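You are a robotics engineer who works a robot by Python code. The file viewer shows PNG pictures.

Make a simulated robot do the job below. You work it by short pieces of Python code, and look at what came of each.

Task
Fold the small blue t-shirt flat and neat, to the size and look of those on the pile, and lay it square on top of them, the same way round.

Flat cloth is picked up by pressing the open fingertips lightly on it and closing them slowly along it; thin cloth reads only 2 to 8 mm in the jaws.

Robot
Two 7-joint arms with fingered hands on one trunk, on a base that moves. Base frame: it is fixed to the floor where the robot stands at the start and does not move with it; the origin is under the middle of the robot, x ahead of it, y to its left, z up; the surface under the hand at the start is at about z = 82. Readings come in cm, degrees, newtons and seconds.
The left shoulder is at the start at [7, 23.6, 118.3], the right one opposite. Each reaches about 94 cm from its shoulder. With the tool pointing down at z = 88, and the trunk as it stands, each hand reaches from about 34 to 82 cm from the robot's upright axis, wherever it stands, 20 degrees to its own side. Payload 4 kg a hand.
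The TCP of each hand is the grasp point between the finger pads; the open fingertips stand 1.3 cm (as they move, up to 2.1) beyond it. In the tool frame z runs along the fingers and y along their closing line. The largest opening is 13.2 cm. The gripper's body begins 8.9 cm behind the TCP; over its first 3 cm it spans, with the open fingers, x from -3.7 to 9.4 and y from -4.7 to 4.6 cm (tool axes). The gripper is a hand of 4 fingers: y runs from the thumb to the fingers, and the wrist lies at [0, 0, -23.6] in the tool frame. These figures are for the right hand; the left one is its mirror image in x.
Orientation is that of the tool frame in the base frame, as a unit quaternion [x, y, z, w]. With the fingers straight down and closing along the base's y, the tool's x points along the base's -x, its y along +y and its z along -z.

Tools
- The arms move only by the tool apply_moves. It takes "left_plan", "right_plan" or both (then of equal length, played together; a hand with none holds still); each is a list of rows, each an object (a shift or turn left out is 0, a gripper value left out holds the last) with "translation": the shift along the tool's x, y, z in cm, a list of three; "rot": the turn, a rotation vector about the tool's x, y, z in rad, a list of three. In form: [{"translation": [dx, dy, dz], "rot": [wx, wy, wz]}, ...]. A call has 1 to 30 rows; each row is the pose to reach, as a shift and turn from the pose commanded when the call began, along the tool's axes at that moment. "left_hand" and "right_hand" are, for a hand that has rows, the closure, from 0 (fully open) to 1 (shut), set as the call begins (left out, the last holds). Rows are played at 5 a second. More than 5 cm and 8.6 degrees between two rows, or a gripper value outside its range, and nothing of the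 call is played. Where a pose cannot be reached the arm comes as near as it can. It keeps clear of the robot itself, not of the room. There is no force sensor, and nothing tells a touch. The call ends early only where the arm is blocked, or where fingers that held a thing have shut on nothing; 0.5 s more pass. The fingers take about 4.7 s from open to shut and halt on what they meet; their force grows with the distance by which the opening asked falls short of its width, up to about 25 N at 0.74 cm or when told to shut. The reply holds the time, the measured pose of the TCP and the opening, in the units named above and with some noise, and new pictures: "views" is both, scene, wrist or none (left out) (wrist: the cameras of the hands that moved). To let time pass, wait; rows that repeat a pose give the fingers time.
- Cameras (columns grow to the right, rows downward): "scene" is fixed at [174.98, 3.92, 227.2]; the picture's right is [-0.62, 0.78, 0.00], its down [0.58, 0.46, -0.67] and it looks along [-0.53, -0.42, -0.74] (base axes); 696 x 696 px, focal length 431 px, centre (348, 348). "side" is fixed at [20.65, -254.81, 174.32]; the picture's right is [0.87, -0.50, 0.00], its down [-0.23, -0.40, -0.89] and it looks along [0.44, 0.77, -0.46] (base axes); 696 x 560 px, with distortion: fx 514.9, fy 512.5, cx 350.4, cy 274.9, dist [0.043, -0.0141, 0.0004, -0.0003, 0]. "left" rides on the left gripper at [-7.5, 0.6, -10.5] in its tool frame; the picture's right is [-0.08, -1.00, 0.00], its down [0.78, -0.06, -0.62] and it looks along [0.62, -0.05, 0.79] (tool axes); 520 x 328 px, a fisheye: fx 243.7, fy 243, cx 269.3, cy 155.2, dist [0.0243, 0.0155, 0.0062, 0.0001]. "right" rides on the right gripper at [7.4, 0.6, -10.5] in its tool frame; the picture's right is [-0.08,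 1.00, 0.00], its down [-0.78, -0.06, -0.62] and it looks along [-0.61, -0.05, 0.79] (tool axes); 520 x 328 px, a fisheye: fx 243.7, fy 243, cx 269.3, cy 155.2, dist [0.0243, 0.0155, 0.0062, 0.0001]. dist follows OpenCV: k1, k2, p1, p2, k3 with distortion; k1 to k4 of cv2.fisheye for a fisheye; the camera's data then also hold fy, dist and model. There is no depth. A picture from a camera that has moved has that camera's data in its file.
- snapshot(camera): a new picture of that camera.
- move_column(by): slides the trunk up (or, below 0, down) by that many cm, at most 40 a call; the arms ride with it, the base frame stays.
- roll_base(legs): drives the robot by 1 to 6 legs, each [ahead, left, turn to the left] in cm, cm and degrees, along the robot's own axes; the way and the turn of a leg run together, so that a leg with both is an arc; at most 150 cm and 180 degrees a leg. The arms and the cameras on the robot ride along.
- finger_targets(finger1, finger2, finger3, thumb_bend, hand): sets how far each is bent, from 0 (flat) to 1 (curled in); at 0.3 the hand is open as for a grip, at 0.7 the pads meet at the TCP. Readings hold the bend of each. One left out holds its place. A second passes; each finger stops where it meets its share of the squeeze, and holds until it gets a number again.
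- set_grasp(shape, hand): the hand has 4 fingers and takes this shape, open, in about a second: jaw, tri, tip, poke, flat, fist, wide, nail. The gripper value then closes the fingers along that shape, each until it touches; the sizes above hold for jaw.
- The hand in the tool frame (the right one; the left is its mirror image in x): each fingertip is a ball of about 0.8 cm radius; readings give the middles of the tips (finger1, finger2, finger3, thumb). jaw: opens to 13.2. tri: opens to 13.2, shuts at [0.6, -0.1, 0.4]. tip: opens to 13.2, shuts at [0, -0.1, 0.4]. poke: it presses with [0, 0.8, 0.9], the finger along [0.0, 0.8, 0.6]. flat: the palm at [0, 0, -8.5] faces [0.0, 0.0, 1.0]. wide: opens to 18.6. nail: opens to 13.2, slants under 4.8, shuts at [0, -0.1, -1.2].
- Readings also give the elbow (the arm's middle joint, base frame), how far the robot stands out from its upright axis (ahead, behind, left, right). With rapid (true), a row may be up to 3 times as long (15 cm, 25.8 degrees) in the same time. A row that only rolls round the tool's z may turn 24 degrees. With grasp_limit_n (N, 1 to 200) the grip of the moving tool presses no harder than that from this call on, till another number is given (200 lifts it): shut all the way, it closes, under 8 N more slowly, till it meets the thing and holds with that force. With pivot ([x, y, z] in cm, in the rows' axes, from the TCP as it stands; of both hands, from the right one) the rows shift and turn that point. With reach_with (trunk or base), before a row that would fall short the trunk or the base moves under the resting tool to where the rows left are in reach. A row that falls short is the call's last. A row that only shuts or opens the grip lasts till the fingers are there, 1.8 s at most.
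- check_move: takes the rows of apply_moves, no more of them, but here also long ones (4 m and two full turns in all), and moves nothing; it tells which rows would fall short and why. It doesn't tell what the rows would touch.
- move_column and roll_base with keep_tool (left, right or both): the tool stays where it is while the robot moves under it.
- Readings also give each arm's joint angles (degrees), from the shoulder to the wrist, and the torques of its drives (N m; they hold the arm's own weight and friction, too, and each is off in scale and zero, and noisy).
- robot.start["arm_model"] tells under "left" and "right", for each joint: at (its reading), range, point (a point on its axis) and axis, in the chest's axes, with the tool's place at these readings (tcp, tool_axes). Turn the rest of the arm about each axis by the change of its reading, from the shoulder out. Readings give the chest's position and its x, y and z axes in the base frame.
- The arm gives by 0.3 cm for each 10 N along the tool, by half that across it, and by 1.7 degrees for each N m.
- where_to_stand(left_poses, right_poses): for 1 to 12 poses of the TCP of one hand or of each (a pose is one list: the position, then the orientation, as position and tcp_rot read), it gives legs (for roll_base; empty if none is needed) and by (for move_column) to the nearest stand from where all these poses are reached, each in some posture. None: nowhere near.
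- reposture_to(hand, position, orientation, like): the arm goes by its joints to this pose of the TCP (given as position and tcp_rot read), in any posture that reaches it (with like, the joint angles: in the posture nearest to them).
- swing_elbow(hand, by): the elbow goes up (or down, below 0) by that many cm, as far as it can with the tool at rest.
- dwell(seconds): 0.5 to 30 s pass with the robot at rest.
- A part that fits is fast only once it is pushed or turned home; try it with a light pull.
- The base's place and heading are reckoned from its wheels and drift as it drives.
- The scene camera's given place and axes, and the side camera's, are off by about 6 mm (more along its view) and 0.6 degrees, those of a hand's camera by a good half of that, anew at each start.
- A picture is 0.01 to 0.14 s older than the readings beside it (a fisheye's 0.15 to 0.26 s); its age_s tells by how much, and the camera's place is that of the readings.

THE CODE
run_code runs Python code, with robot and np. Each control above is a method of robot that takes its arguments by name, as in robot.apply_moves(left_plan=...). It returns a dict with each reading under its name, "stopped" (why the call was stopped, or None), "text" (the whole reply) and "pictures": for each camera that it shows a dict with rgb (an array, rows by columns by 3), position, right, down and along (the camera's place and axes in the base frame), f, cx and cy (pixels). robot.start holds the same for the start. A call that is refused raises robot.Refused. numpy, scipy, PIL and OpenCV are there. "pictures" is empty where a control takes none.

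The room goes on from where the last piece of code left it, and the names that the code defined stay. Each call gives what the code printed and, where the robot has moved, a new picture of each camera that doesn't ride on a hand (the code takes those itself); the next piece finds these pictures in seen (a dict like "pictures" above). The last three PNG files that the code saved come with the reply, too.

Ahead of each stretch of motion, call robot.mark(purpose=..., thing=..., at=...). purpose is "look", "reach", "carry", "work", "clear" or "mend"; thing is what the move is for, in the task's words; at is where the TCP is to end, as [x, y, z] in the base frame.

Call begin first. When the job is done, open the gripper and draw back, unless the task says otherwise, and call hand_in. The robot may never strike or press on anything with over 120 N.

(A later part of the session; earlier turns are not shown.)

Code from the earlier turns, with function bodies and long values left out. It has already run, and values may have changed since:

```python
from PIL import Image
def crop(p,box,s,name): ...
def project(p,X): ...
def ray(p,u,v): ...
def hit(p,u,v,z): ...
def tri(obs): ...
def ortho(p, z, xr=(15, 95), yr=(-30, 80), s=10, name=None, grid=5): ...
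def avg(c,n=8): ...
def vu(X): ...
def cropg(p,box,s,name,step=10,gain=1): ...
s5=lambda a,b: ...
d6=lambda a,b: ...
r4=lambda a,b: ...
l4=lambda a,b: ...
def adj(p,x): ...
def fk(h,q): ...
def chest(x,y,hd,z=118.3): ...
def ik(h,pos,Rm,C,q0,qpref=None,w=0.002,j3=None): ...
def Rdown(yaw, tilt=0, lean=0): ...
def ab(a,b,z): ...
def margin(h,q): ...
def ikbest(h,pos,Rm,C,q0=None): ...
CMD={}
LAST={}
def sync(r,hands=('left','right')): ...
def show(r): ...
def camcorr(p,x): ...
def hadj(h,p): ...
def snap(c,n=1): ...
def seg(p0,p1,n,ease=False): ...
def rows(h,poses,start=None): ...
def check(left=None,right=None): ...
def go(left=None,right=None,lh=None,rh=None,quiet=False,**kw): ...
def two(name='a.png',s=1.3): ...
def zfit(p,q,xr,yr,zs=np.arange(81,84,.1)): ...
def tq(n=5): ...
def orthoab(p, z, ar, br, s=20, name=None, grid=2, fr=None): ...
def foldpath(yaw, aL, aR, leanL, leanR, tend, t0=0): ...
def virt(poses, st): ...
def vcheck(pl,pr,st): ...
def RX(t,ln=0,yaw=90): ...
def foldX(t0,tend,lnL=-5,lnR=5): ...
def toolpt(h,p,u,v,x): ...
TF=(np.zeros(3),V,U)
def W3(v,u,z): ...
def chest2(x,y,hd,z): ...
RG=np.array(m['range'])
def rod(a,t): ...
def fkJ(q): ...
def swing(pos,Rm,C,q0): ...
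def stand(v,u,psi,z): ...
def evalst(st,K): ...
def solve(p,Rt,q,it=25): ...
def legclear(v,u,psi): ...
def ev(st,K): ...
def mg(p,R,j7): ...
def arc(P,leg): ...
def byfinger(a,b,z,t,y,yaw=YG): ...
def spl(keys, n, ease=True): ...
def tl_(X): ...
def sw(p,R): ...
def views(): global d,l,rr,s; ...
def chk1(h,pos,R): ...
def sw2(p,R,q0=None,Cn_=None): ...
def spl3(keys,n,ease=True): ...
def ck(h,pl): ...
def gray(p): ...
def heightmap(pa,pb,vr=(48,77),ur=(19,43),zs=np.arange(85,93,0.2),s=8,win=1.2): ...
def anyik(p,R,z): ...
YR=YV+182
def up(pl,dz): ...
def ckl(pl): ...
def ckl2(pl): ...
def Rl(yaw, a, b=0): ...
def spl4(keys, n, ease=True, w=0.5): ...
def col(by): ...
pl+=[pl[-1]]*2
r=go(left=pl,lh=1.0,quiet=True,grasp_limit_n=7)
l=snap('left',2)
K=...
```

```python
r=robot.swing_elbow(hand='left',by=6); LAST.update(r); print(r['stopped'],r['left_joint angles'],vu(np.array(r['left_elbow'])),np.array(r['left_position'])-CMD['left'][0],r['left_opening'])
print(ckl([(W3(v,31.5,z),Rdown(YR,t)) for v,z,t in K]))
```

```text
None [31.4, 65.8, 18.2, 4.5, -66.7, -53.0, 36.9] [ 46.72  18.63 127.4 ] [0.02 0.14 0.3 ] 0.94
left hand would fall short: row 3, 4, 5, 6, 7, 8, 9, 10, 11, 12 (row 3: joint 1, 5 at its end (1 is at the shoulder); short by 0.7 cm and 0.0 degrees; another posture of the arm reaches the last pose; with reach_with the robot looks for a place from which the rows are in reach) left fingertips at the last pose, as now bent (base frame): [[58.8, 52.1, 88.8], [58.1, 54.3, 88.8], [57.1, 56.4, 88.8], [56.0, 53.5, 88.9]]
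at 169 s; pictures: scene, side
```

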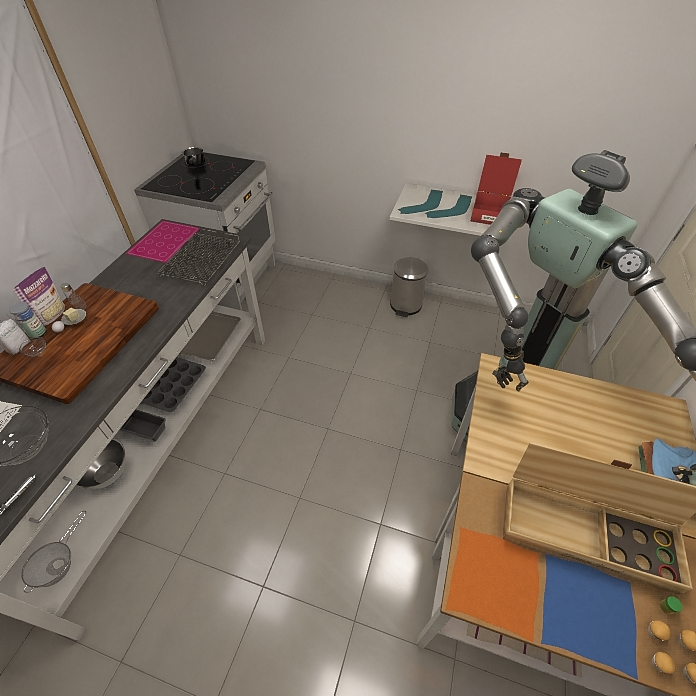

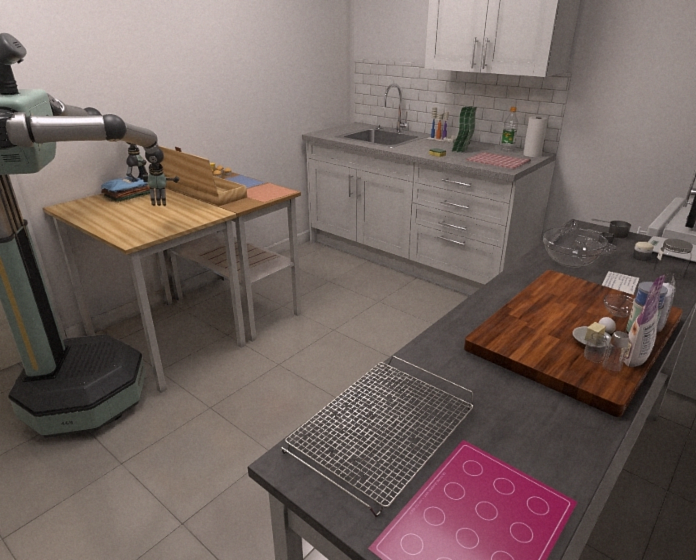

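```python
def curC(): return (np.array(LAST['chest axes']).T,np.array(LAST['chest position']))
def follow(q,poses,C):
    Rc,tc=C
    for p,R in poses:
        q,ps,J,ok=solve(Rc.T@(p-tc),Rc.T@R,q,30)
        if not ok: return None
    return q
def manifold(p,R,q,C,n=30,st=6):
    Rc,tc=C;pp=Rc.T@(p-tc);Rt=Rc.T@R
    q,ps,J,ok=solve(pp,Rt,q,30); out=[(q.copy(),vu(Rc@ps[3]+tc))]; prev=None
    for k in range(n):
        nn=np.linalg.svd(J)[2][-1]; nn=nn*(-np.sign(nn[2]+nn[0]) if prev is None else np.sign(nn@prev)); prev=nn
        q,ps,J,ok=solve(pp,Rt,q+st*nn,8)
        if not ok: break
        out.append((q.copy(),vu(Rc@ps[3]+tc)))
    return out
C=curC(); qc=np.array(LAST['left_joint angles'])
for v,z,t in [(69.5,90,-5),(69,91,-10),(68,93,-15)]:
    tgt=(W3(v,32,z),Rdown(YR,t)); q=follow(qc,seg(CMD['left'],tgt,10),C)
    print((v,z,t))
    for q_,e_ in manifold(*tgt,q,C,36,7)[::3]: print('  ',np.round(q_),np.round(e_), round(np.minimum(q_-RG[:,0],RG[:,1]-q_).min()))
```

```text
(69.5, 90, -5)
   [-12.  66.  32.  44. -79. -28.  70.] [ 40.  25. 124.] 5
   [-18.  71.  22.  47. -75. -14.  77.] [ 40.  26. 127.] 9
   [-25.  77.  14.  51. -68.  -1.  86.] [ 40.  26. 130.] 16
   [-36.  83.  10.  55. -60.   9.  94.] [ 41.  26. 132.] 24
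   [-51.  87.  17.  57. -54.  15. 100.] [ 42.  26. 134.] 15
   [-67.  88.  30.  58. -52.  17. 103.] [ 42.  26. 135.] -1
   [-82.  88.  44.  59. -50.  17. 104.] [ 42.  26. 135.] -16
   [-98.  89.  58.  59. -49.  18. 105.] [ 42.  26. 135.] -32
   [-113.   89.   72.   59.  -49.   18.  105.] [ 42.  26. 135.] -47
   [-128.   89.   87.   60.  -48.   19.  106.] [ 42.  26. 136.] -62
   [-143.   89.  101.   60.  -47.   19.  107.] [ 43.  26. 136.] -77
   [-159.   88.  116.   60.  -46.   20.  107.] [ 43.  26. 136.] -93
   [-174.   88.  130.   61.  -45.   21.  109.] [ 43.  25. 136.] -108
(69, 91, -10)
   [-26.  62.  45.  57. -77. -27.  74.] [ 36.  27. 123.] 7
   [-36.  68.  39.  60. -71. -15.  81.] [ 36.  28. 127.] 13
   [-50.  73.  38.  63. -64.  -4.  89.] [ 37.  29. 130.] 16
   [-65.  77.  43.  65. -57.   3.  96.] [ 38.  29. 133.] 1
   [-81.  80.  51.  67. -51.   8. 101.] [ 38.  29. 135.] -15
   [-98.  82.  62.  68. -47.  11. 105.] [ 39.  28. 136.] -32
   [-114.   82.   74.   69.  -43.   13.  108.] [ 40.  28. 137.] -48
   [-131.   82.   87.   70.  -39.   15.  111.] [ 40.  28. 138.] -65
   [-147.   82.   99.   71.  -36.   17.  114.] [ 41.  27. 139.] -81
   [-163.   81.  111.   71.  -31.   18.  118.] [ 41.  26. 140.] -97
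   [-179.   80.  121.   72.  -26.   20.  122.] [ 42.  26. 141.] -113
   [-195.   77.  130.   73.  -18.   22.  129.] [ 44.  24. 142.] -129
   [-210.   73.  135.   74.   -8.   23.  137.] [ 45.  22. 143.] -144
(68, 93, -15)
   [-35.  57.  55.  69. -77. -28.  76.] [ 32.  28. 122.] 7
   [-47.  62.  53.  72. -70. -17.  83.] [ 32.  30. 126.] 14
   [-62.  67.  53.  74. -62.  -8.  91.] [ 33.  31. 130.] 4
   [-78.  71.  57.  76. -54.  -1.  97.] [ 34.  31. 134.] -12
   [-94.  73.  64.  78. -47.   4. 103.] [ 35.  31. 136.] -28
   [-111.   75.   73.   79.  -40.    7.  108.] [ 36.  30. 139.] -45
   [-127.   76.   83.   80.  -34.   10.  113.] [ 37.  29. 140.] -61
   [-144.   75.   93.   81.  -28.   12.  118.] [ 38.  28. 142.] -78
   [-160.   75.  103.   81.  -21.   14.  123.] [ 40.  27. 143.] -94
   [-177.   73.  112.   82.  -14.   15.  129.] [ 41.  26. 144.] -111
   [-193.   71.  119.   82.   -5.   16.  136.] [ 43.  24. 145.] -127
   [-208.   67.  124.   82.    6.   16.  143.] [ 45.  21. 146.] -142
   [-222.   63.  126.   82.   17.   14.  152.] [ 48.  18. 146.] -156
at 169 s; pictures: none, as the robot has not moved
```

```python
for dz in (0,7):
  C2=(C[0],C[1]+[0,0,dz])
  for v,u,z,t in [(70,32,89.5,1),(70,31,89.5,-1),(69.5,30,90,-1),(69.5,32,88.5,-1),(69,32,87.65,0),(68,32,87.65,-2),(67,32,87.65,-4),(68,31,87.65,-5),(67,31,87.65,-8)]:
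    z+=dz
    tgt=(W3(v,u,z),Rdown(YR,t)); q=follow(qc,seg((CMD['left'][0]+[0,0,dz],CMD['left'][1]),tgt,10),C2)
    M=manifold(*tgt,q,C2,60,5); mg=1e9; res_=None
    for q_,e_ in M:
        mg=min(mg,np.minimum(q_-RG[:,0],RG[:,1]-q_).min())
        if q_[0]+q_[2]<-50: res_=(q_,e_); break
    print(dz,(v,u,z,t),'start',np.round(M[0][0]),np.round(M[0][1][2]),'->',None if res_ is None else (np.round(res_[0]),np.round(res_[1])),'min margin',round(mg))
```

```text
0 (70, 32, 89.5, 1) start [ 18.  67.  15.  20. -79. -39.  56.] 126.0 -> (array([  88.,   82., -139.,   48.,  -48.,   31.,  108.]), array([ 46.,  22., 135.])) min margin 5
0 (70, 31, 89.5, -1) start [  5.  67.  21.  32. -81. -34.  65.] 125.0 -> (array([ 107.,   84., -157.,   55.,  -45.,   27.,  112.]), array([ 45.,  23., 136.])) min margin -10
0 (69.5, 30, 90, -1) start [ -0.  66.  25.  39. -83. -33.  70.] 124.0 -> (array([ 126.,   83., -177.,   60.,  -44.,   26.,  114.]), array([ 45.,  23., 137.])) min margin -30
0 (69.5, 32, 88.5, -1) start [  5.  67.  20.  30. -79. -32.  62.] 125.0 -> (array([  90.,   84., -140.,   53.,  -45.,   27.,  109.]), array([ 45.,  23., 135.])) min margin 5
0 (69, 32, 87.65, 0) start [  7.  66.  18.  27. -78. -33.  61.] 124.0 -> (array([  77.,   84., -127.,   51.,  -46.,   28.,  108.]), array([ 45.,  23., 134.])) min margin 6
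0 (68, 32, 87.65, -2) start [ -8.  65.  27.  40. -79. -28.  68.] 124.0 -> (array([ 111.,   87., -161.,   58.,  -42.,   24.,  111.]), array([ 44.,  24., 135.])) min margin -14
0 (67, 32, 87.65, -4) start [-18.  63.  35.  49. -78. -27.  72.] 123.0 -> (array([-162.,   87.,  112.,   64.,  -39.,   20.,  113.]), array([ 42.,  26., 136.])) min margin -96
0 (68, 31, 87.65, -5) start [-17.  63.  34.  49. -77. -28.  72.] 123.0 -> (array([-183.,   87.,  133.,   65.,  -38.,   19.,  114.]), array([ 43.,  25., 136.])) min margin -117
0 (67, 31, 87.65, -8) start [-26.  59.  41.  58. -75. -27.  75.] 122.0 -> (array([-135.,   85.,   85.,   71.,  -35.,   15.,  115.]), array([ 41.,  27., 137.])) min margin -69
7 (70, 32, 96.5, 1) start [ 18.  67.  15.  20. -79. -39.  56.] 133.0 -> (array([  88.,   82., -139.,   48.,  -48.,   31.,  108.]), array([ 46.,  22., 142.])) min margin 5
7 (70, 31, 96.5, -1) start [  5.  67.  21.  32. -81. -34.  65.] 132.0 -> (array([ 107.,   84., -157.,   55.,  -45.,   27.,  112.]), array([ 45.,  23., 143.])) min margin -10
7 (69.5, 30, 97, -1) start [ -0.  66.  25.  39. -83. -33.  70.] 131.0 -> (array([ 126.,   83., -177.,   60.,  -44.,   26.,  114.]), array([ 45.,  23., 144.])) min margin -30
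7 (69.5, 32, 95.5, -1) start [  5.  67.  20.  30. -79. -32.  62.] 132.0 -> (array([  90.,   84., -140.,   53.,  -45.,   27.,  109.]), array([ 45.,  23., 142.])) min margin 5
7 (69, 32, 94.65, 0) start [  7.  66.  18.  27. -78. -33.  61.] 131.0 -> (array([  77.,   84., -127.,   51.,  -46.,   28.,  108.]), array([ 45.,  23., 141.])) min margin 6
7 (68, 32, 94.65, -2) start [ -8.  65.  27.  40. -79. -28.  68.] 131.0 -> (array([ 111.,   87., -161.,   58.,  -42.,   24.,  111.]), array([ 44.,  24., 142.])) min margin -14
7 (67, 32, 94.65, -4) start [-18.  63.  35.  49. -78. -27.  72.] 130.0 -> (array([-162.,   87.,  112.,   64.,  -39.,   20.,  113.]), array([ 42.,  26., 143.])) min margin -96
7 (68, 31, 94.65, -5) start [-17.  63.  34.  49. -77. -28.  72.] 130.0 -> (array([-183.,   87.,  133.,   65.,  -38.,   19.,  114.]), array([ 43.,  25., 143.])) min margin -117
7 (67, 31, 94.65, -8) start [-26.  59.  41.  58. -75. -27.  75.] 129.0 -> (array([-135.,   85.,   85.,   71.,  -35.,   15.,  115.]), array([ 41.,  27., 144.])) min margin -69
at 169 s; pictures: none, as the robot has not moved
```

```python
tgt=(W3(69.4,32,88.3),Rdown(YR,0.5))
r=go(left=seg(CMD['left'],tgt,2),quiet=True); print(r['left_opening'],r['left_joint angles'],vu(np.array(r['left_elbow'])))
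C=curC(); qc=np.array(LAST['left_joint angles'])
for q_,e_ in manifold(*tgt,qc,C,48,5)[::4]: print('  ',np.round(q_),np.round(e_,1), round(np.minimum(q_-RG[:,0],RG[:,1]-q_).min()))
```

```text
left err [-0.02  0.2   0.17] [0.06 0.17 0.06]
0.78 [10.5, 67.2, 15.9, 25.0, -78.9, -33.4, 60.1] [ 43.55  21.37 125.39]
   [ 11.  67.  16.  25. -79. -34.  60.] [ 43.9  21.5 125. ] 5
   [ 13.  70.   1.  26. -78. -22.  65.] [ 44.3  21.6 126. ] 6
   [ 15.  72. -13.  29. -76. -10.  71.] [ 44.5  21.8 127. ] 8
   [ 17.  75. -28.  33. -73.   1.  78.] [ 44.6  22.2 128.1] 11
   [ 21.  78. -42.  37. -69.   9.  84.] [ 44.7  22.6 129.4] 15
   [ 28.  81. -58.  41. -64.  16.  90.] [ 44.8  22.8 130.6] 20
   [ 38.  82. -73.  43. -60.  20.  95.] [ 45.   22.9 131.5] 24
   [ 49.  83. -89.  45. -57.  23.  98.] [ 45.1  22.9 132.3] 27
   [  60.   83. -104.   47.  -54.   25.  102.] [ 45.3  22.8 132.9] 30
   [  72.   83. -119.   49.  -50.   27.  105.] [ 45.5  22.7 133.6] 28
   [  84.   83. -135.   50.  -47.   29.  108.] [ 45.7  22.6 134.2] 12
   [  95.   82. -150.   52.  -42.   31.  113.] [ 46.   22.4 134.9] -3
   [ 104.   80. -165.   54.  -36.   33.  118.] [ 46.4  21.9 135.8] -18
at 170 s; pictures: scene, side
```

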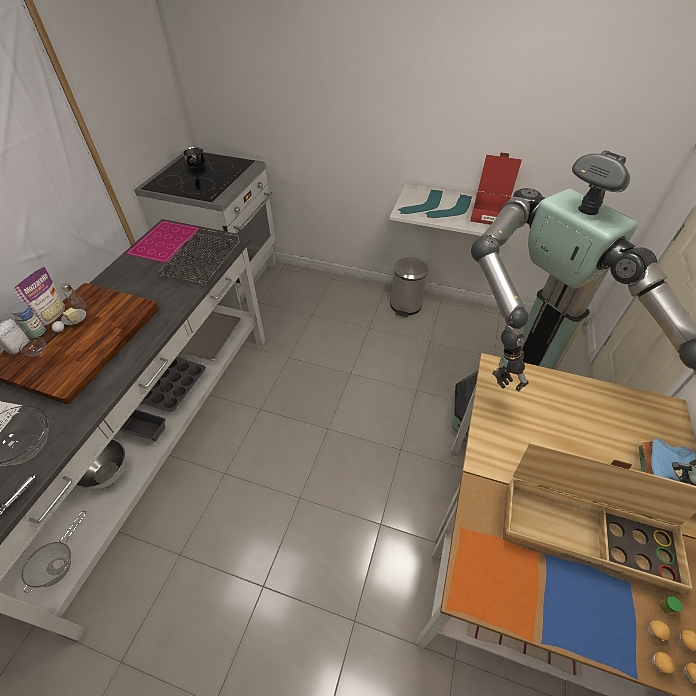

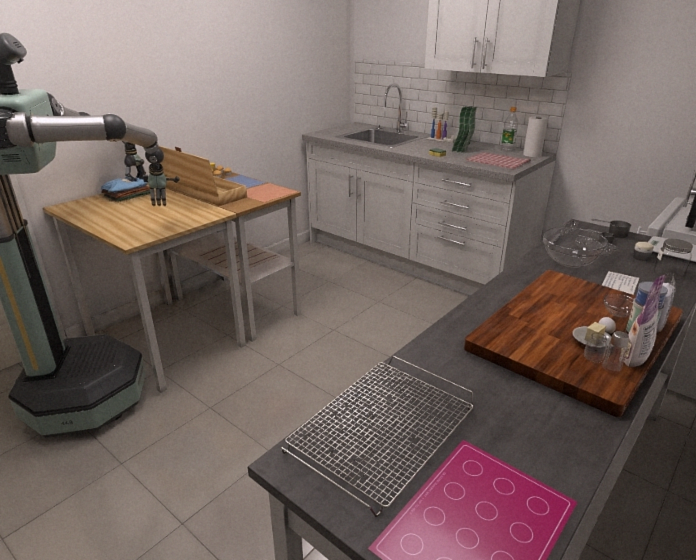

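```python
r=robot.swing_elbow(hand='left',by=7.5); LAST.update(r); print(r['stopped'],r['left_joint angles'],vu(np.array(r['left_elbow'])),np.array(r['left_position'])-CMD['left'][0],r['left_opening'])
K=[(68,94,0),(64,100,-4),(60,104,-8),(54,108.5,-12),(40,107.5,-12),(28,106,0),(19,104,8),(18,89,20),(30,87.5,25),(46,88,25),(52,91.5,18),(62,91,8),(70,89.3,0),(72,89,-5)]
print('trunk as is',ckl([(W3(v,31.5,z),Rdown(YR,t)) for v,z,t in K]))
print('trunk +7',ckl([(W3(v,31.5,z-7),Rdown(YR,t)) for v,z,t in K]))
l=snap('left',2); crop(l,(0,0,520,328),2.2,'a.png')
```

```text
None [43.2, 83.7, -81.6, 46.3, -57.7, 21.5, 97.6] [ 44.43  22.96 132.71] [0.01 0.05 0.25] 0.6
trunk as is OK
trunk +7 OK
at 173 s; pictures: scene, side, a.png
```

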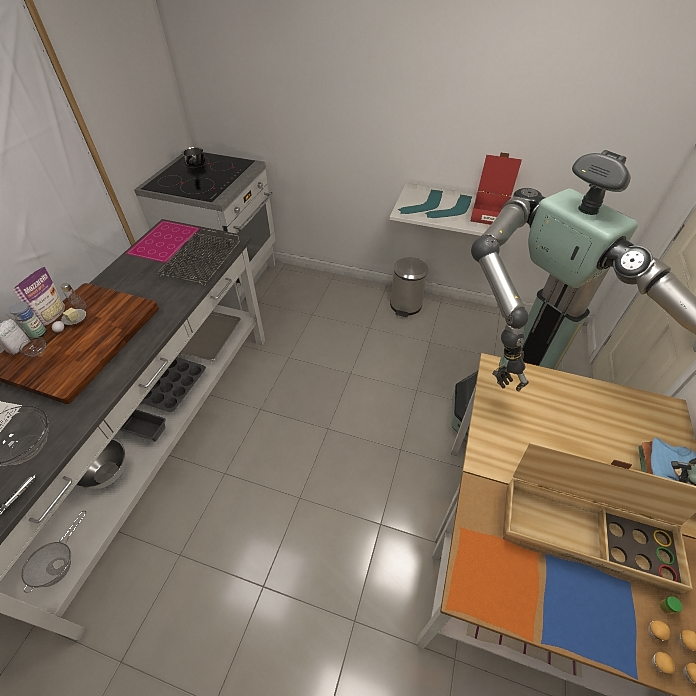

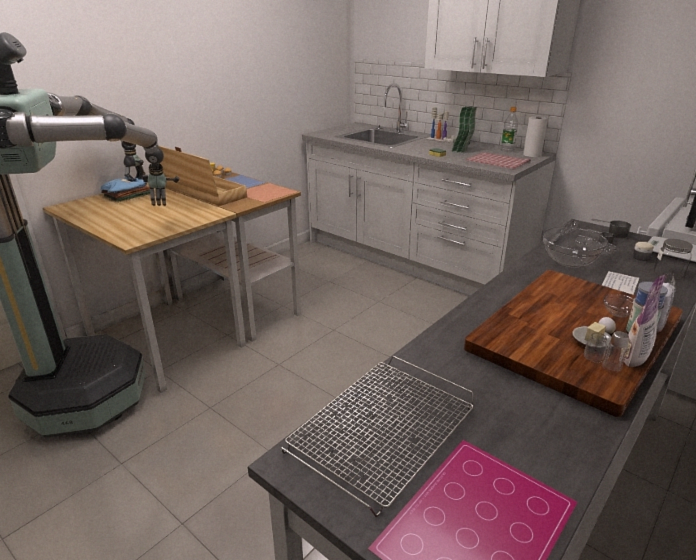

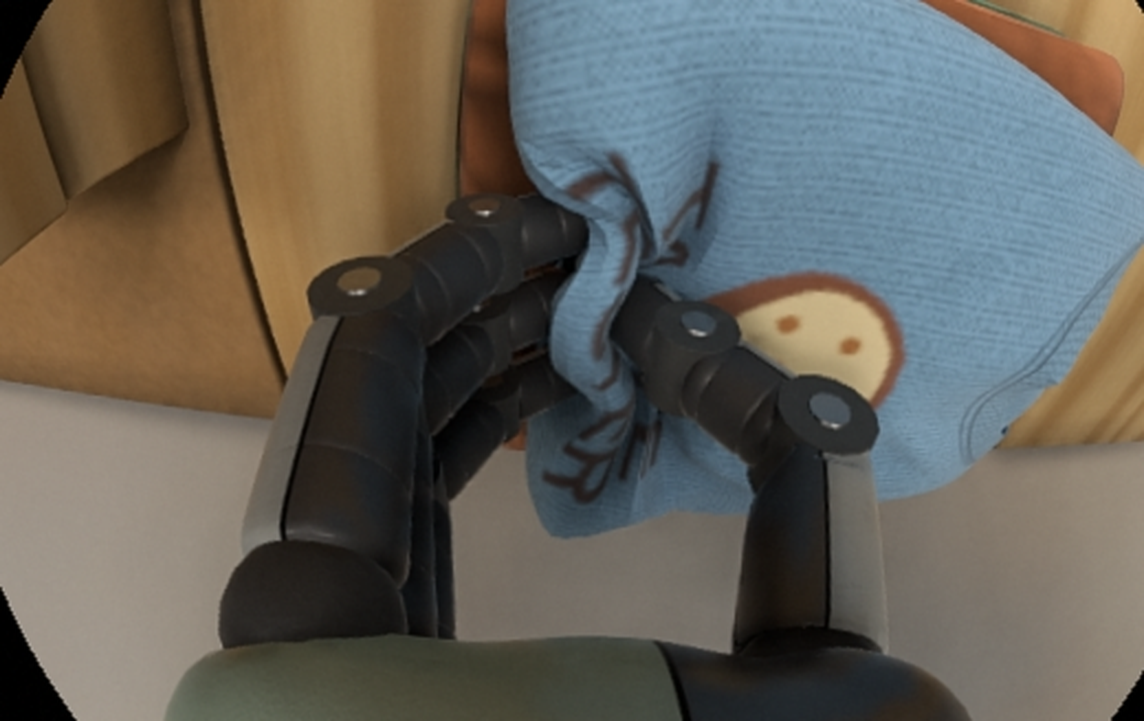

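```python
robot.mark(purpose='mend',thing='small blue t-shirt',at=list(W3(50,31,108.5)))
pl=spl4([(69.4,32,88.3,182,-0.5,0),(68,32,95,182,2,0),(64,31.7,102.5,182,6,0),(58,31.3,108,182,10,0),(50,31,108.8,182,11,0)],15)
print(ck('left',pl))
if ck('left',pl)=='OK':
    r=go(left=pl,quiet=True); print(r['left_opening'],vu(np.array(r['left_elbow'])),r['left_joint angles'],r['chest position'])
    s=snap('scene',4); cropg(s,(606,380,696,490),8,'a.png')
    d=snap('side',6); cropg(d,(70,130,150,210),11,'b.png',gain=1.4)
    rr=snap('right',3); l=snap('left'); 
    im=Image.new('RGB',(1500,760)); im.paste(Image.fromarray(rr['rgb']).crop((40,100,190,290)).resize((600,760),Image.LANCZOS),(0,0)); im.paste(Image.fromarray(l['rgb']).crop((70,0,458,328)).resize((900,760),Image.LANCZOS),(600,0)); im.save('c.png')
```

```text
OK
left err [-0.13 -0.08  0.12] [ 0.18 -0.06  0.1 ]
0.55 [ 16.57  31.44 149.29] [62.4, 141.5, -85.8, 116.9, -57.3, 9.3, 110.1] [5.51, -14.53, 137.36]
at 180 s; pictures: scene, side, a.png, b.png, c.png
```

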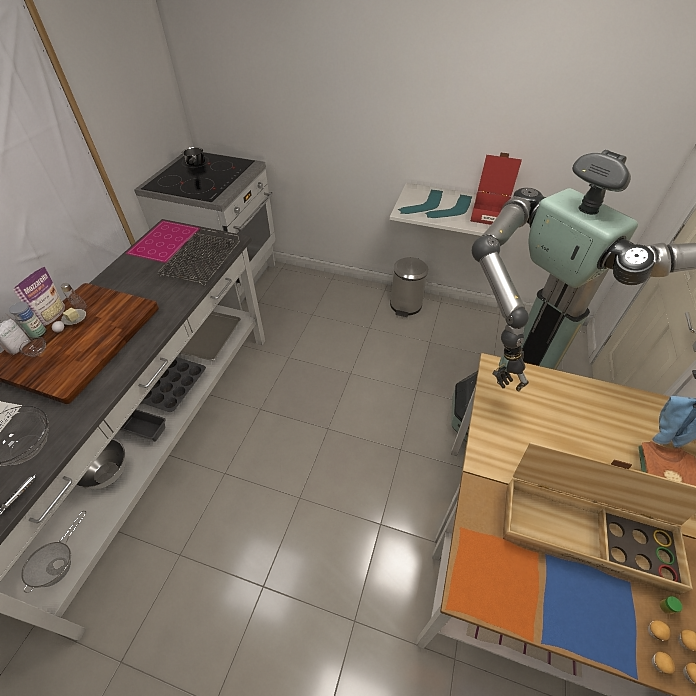

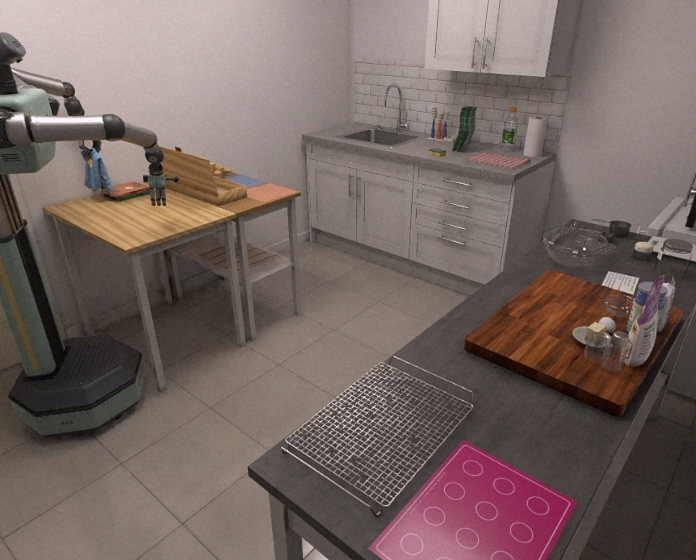

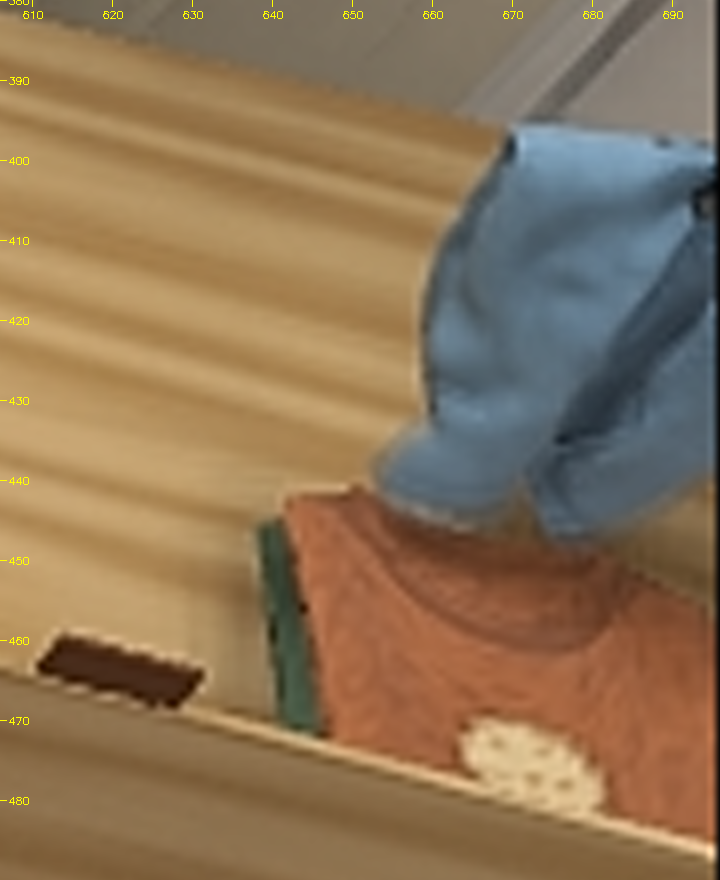

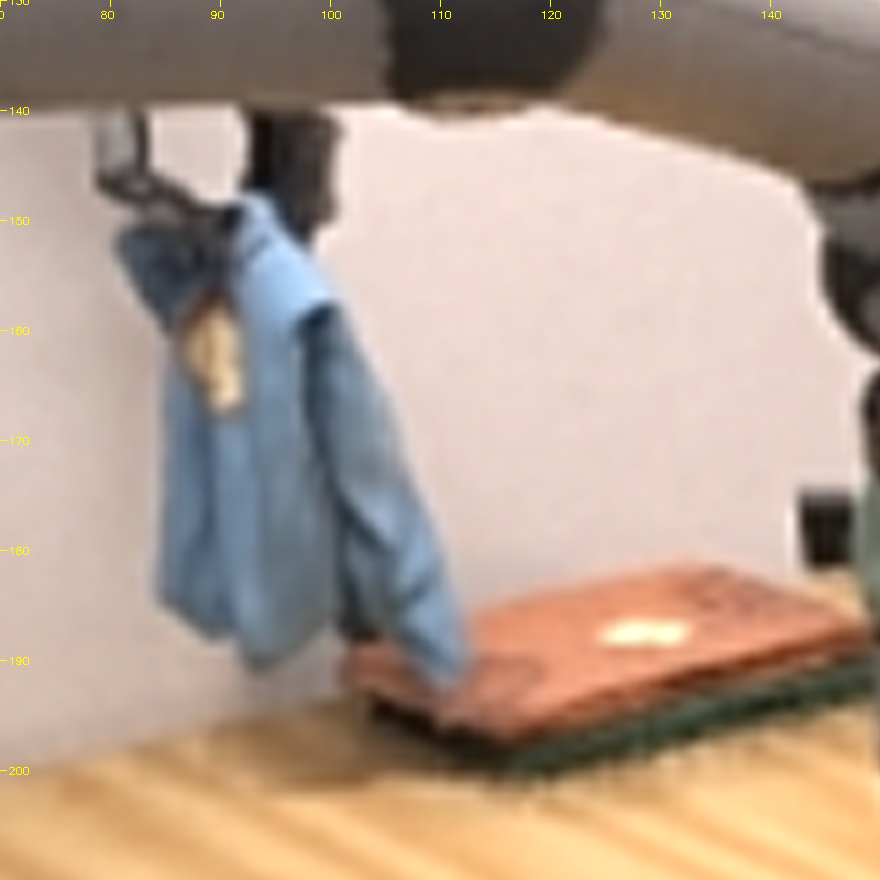

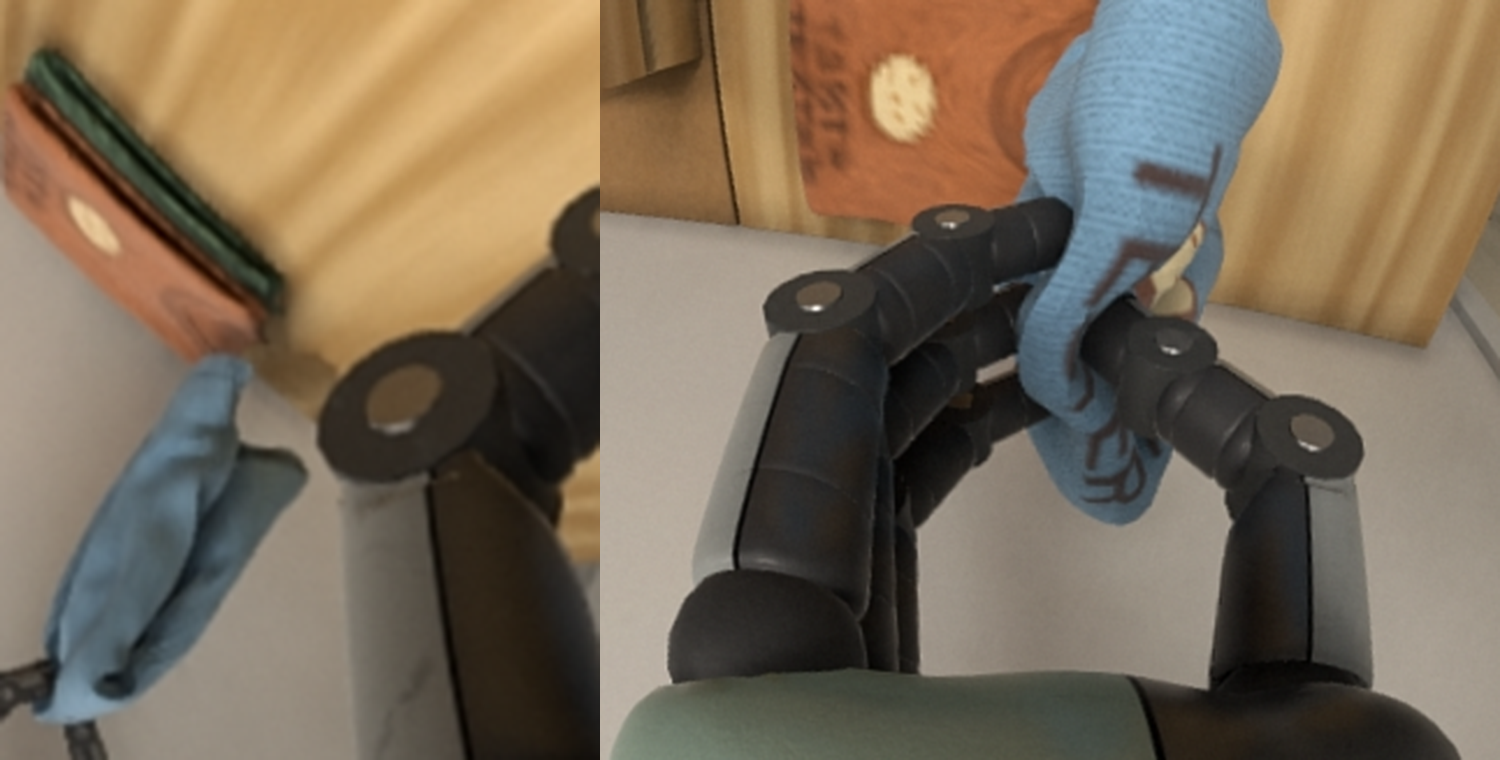

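```python
orthoab(l,82.2,(18,50),(16,48),22,'a.png',fr=TF)
keys=[(50,31,108.8,182,11,0),(40,31,106.8,182,10,0),(28,31,105.8,181,3,0),(19.5,31,104.3,180,-4,0),(16.8,31,99,180,-11,0),(17,31,91,180,-22,0),(20,31,86.8,180,-30,0)]
pl=spl4(keys,24)
fw=spl4([keys[-1],(26,31,86,180,-35,0),(46,31,86,180,-30,0)],6)
print(ck('left',pl)); print(ckl([pl[i] for i in range(1,24,2)]+fw+[(W3(v,31.5,z),Rdown(YR,t)) for v,z,t in [(52,91.5,18),(62,91,8),(68,89.3,0),(72,89,-5)]]))
print(max(np.linalg.norm(b[0]-a[0]) for a,b in zip(pl,pl[1:])))
```

```text
OK
OK
2.8497538786464043
at 180 s; pictures: scene, side, a.png
```

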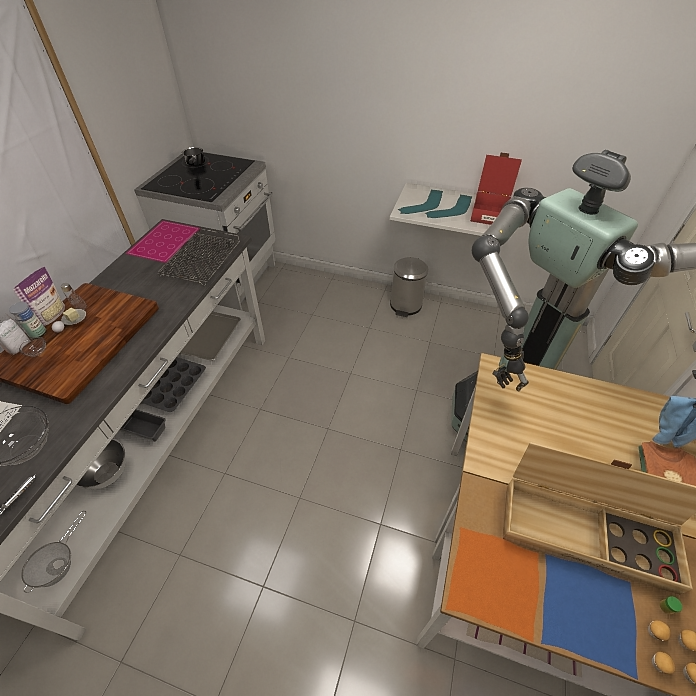

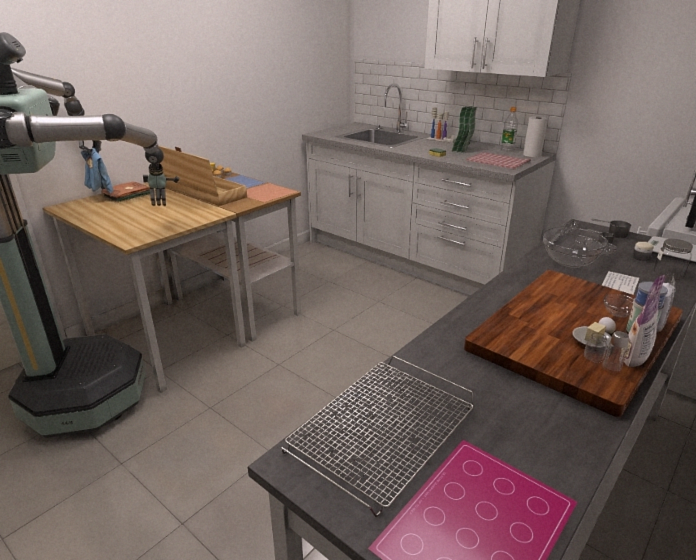

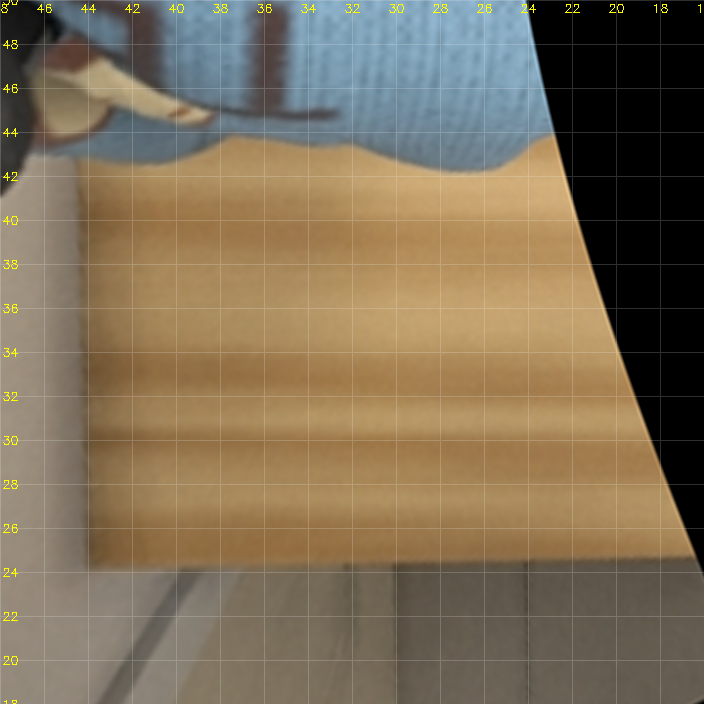

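```python
robot.mark(purpose='mend',thing='small blue t-shirt',at=list(W3(20,31,86.8)))
r=go(left=pl,quiet=True); print(r['left_opening'],vu(np.array(r['left_elbow'])),r['left_joint angles'],r['chest position'])
def views2(sb=(616,360,696,470),db=(20,150,120,250)):
    global s,d,rr,l
    s=snap('scene',4); d=snap('side',6); rr=snap('right',3); l=snap('left',2)
    im=Image.new('RGB',(1300,700))
    im.paste(Image.fromarray(s['rgb']).crop(sb).resize((int(700*(sb[2]-sb[0])/(sb[3]-sb[1])),700),Image.LANCZOS),(0,0))
    im.paste(Image.fromarray(np.clip(d['rgb']*1.35,0,255).astype(np.uint8)).crop(db).resize((int(700*(db[2]-db[0])/(db[3]-db[1])),700),Image.LANCZOS),(540,0)); im.save('a.png')
    crop(rr,(0,60,330,328),3,'b.png'); crop(l,(0,0,520,328),2.2,'c.png')
views2()
```

```text
left err [-0.07 -0.07  0.12] [-0.16 -0.08  0.4 ]
0.44 [ 42.85  24.71 141.09] [-29.8, 102.6, -80.4, 110.6, -3.1, 9.7, 126.4] [5.67, -14.46, 137.37]
at 191 s; pictures: scene, side, a.png, b.png, c.png
```

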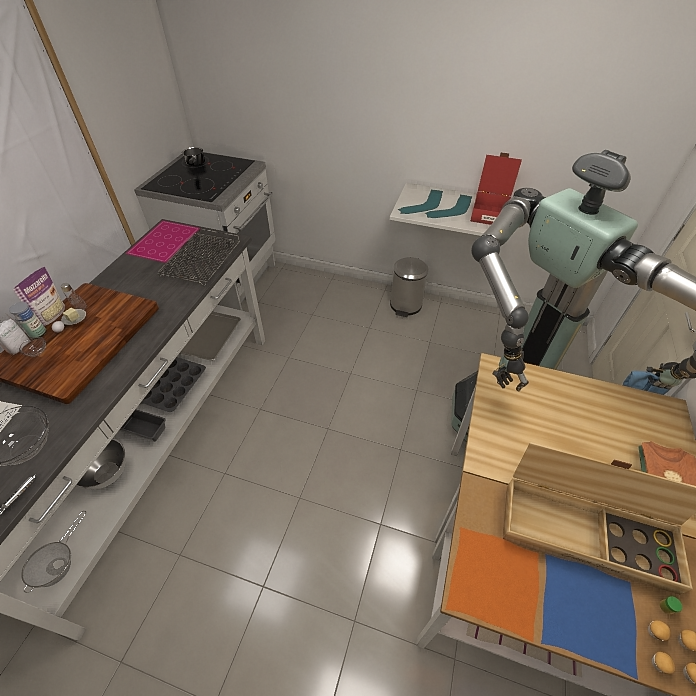

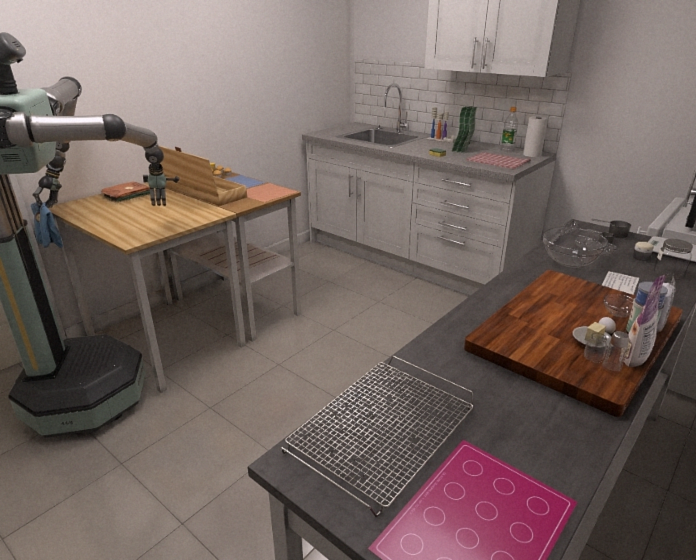

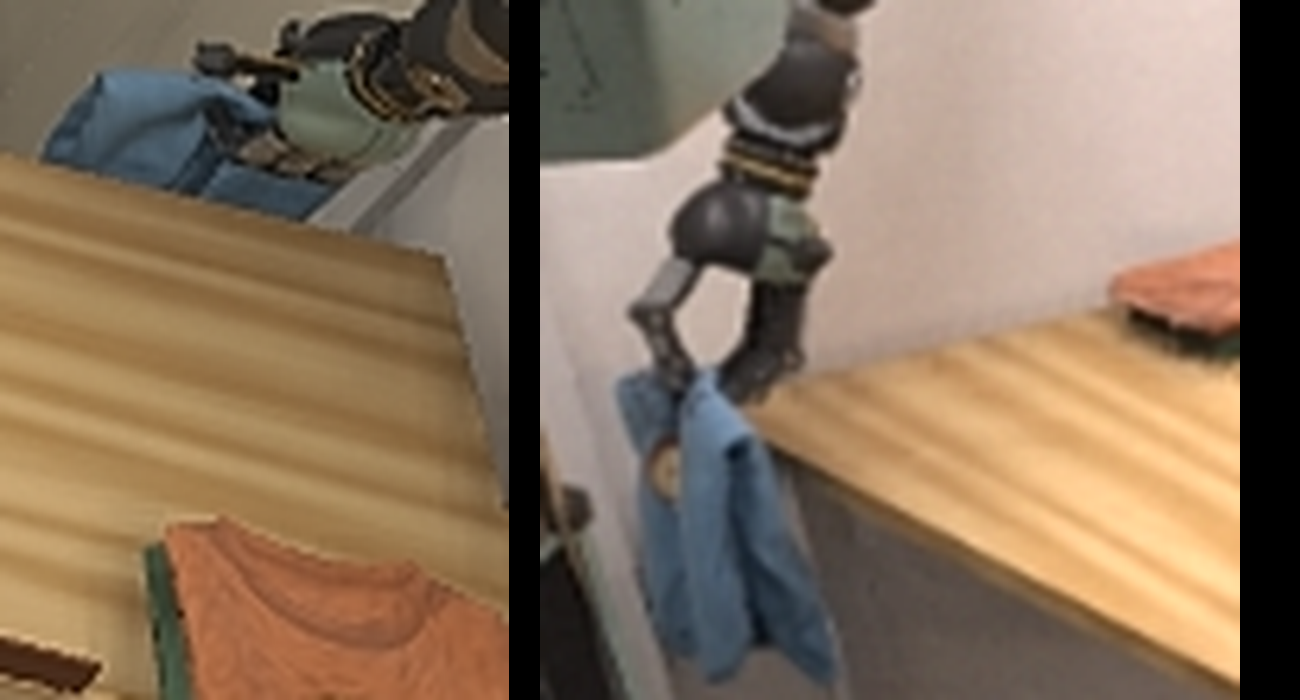

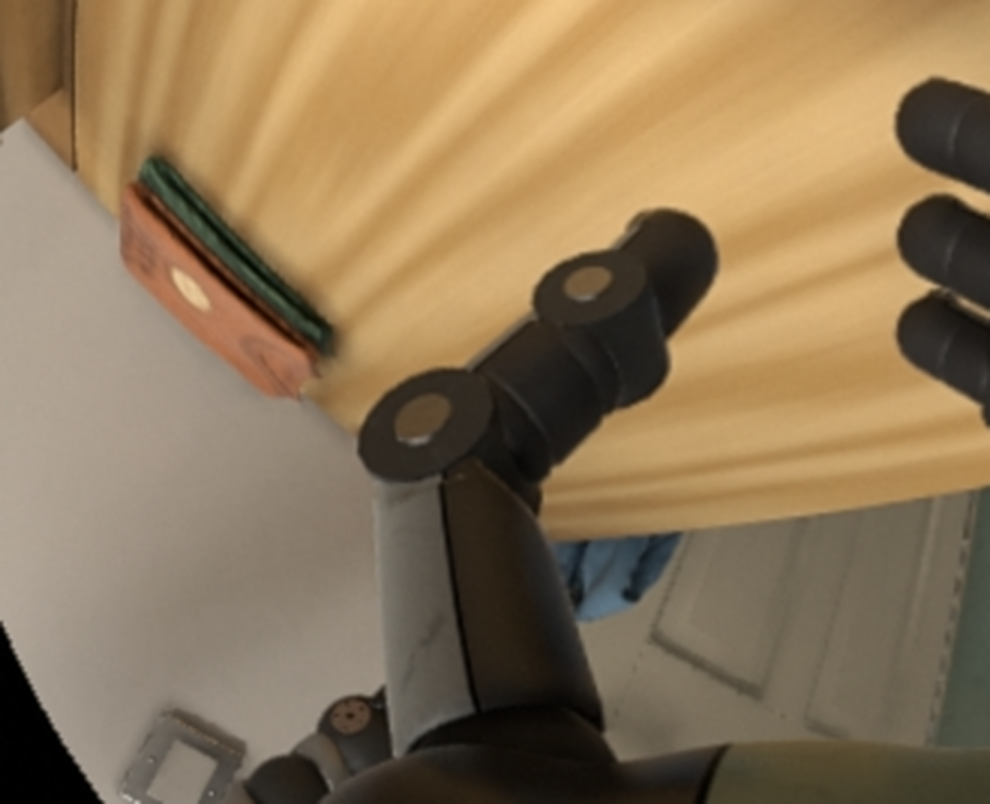

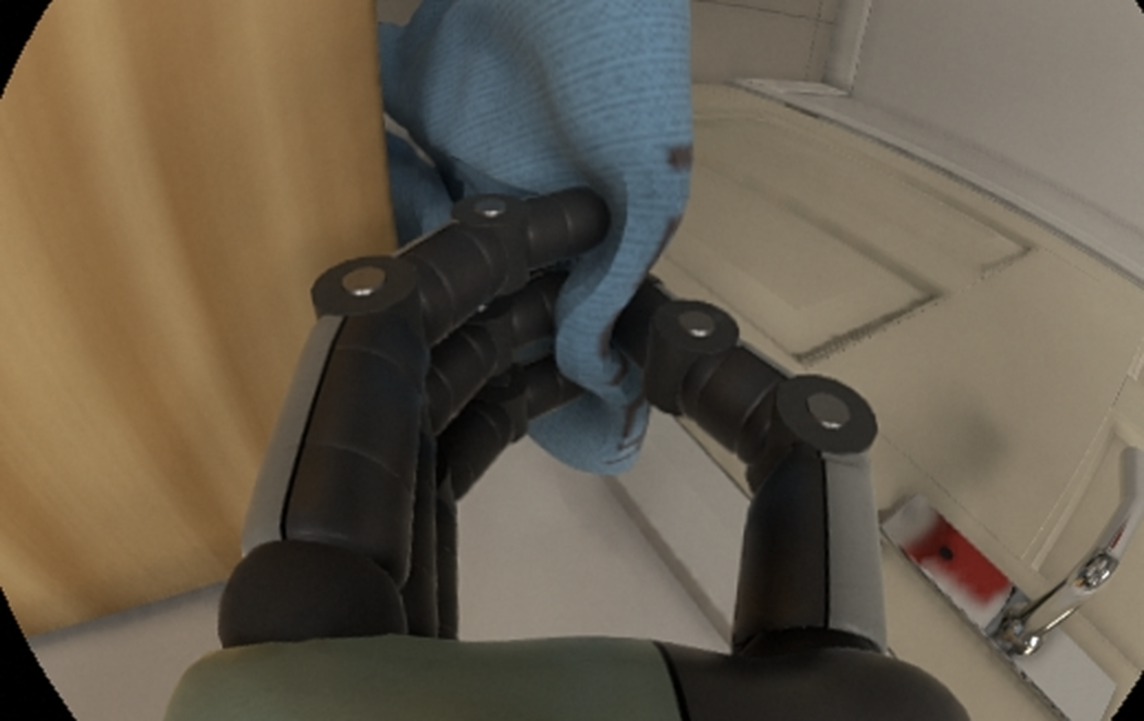

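```python
robot.mark(purpose='mend',thing='small blue t-shirt',at=list(W3(46,31,85.6)))
pl=spl4([(20,31,86.8,180,-30,0),(26,31,86.0,180,-33,0),(34,31,85.3,180,-33,0)],12,ease=False)
print(ck('left',pl))
if ck('left',pl)=='OK':
    r=go(left=pl,quiet=True); print(r['left_opening'],vu(np.array(r['left_elbow'])),r['left_joint angles'],r['chest position'])
    views2(db=(30,160,130,250))
```

```text
OK
left err [-0.1  -0.11  0.14] [ 0.12 -0.12  0.15]
0.39 [ 43.06  24.75 140.  ] [-24.3, 100.4, -61.5, 93.5, -30.5, 26.4, 124.3] [5.69, -14.47, 137.37]
at 195 s; pictures: scene, side, a.png, b.png, c.png
```

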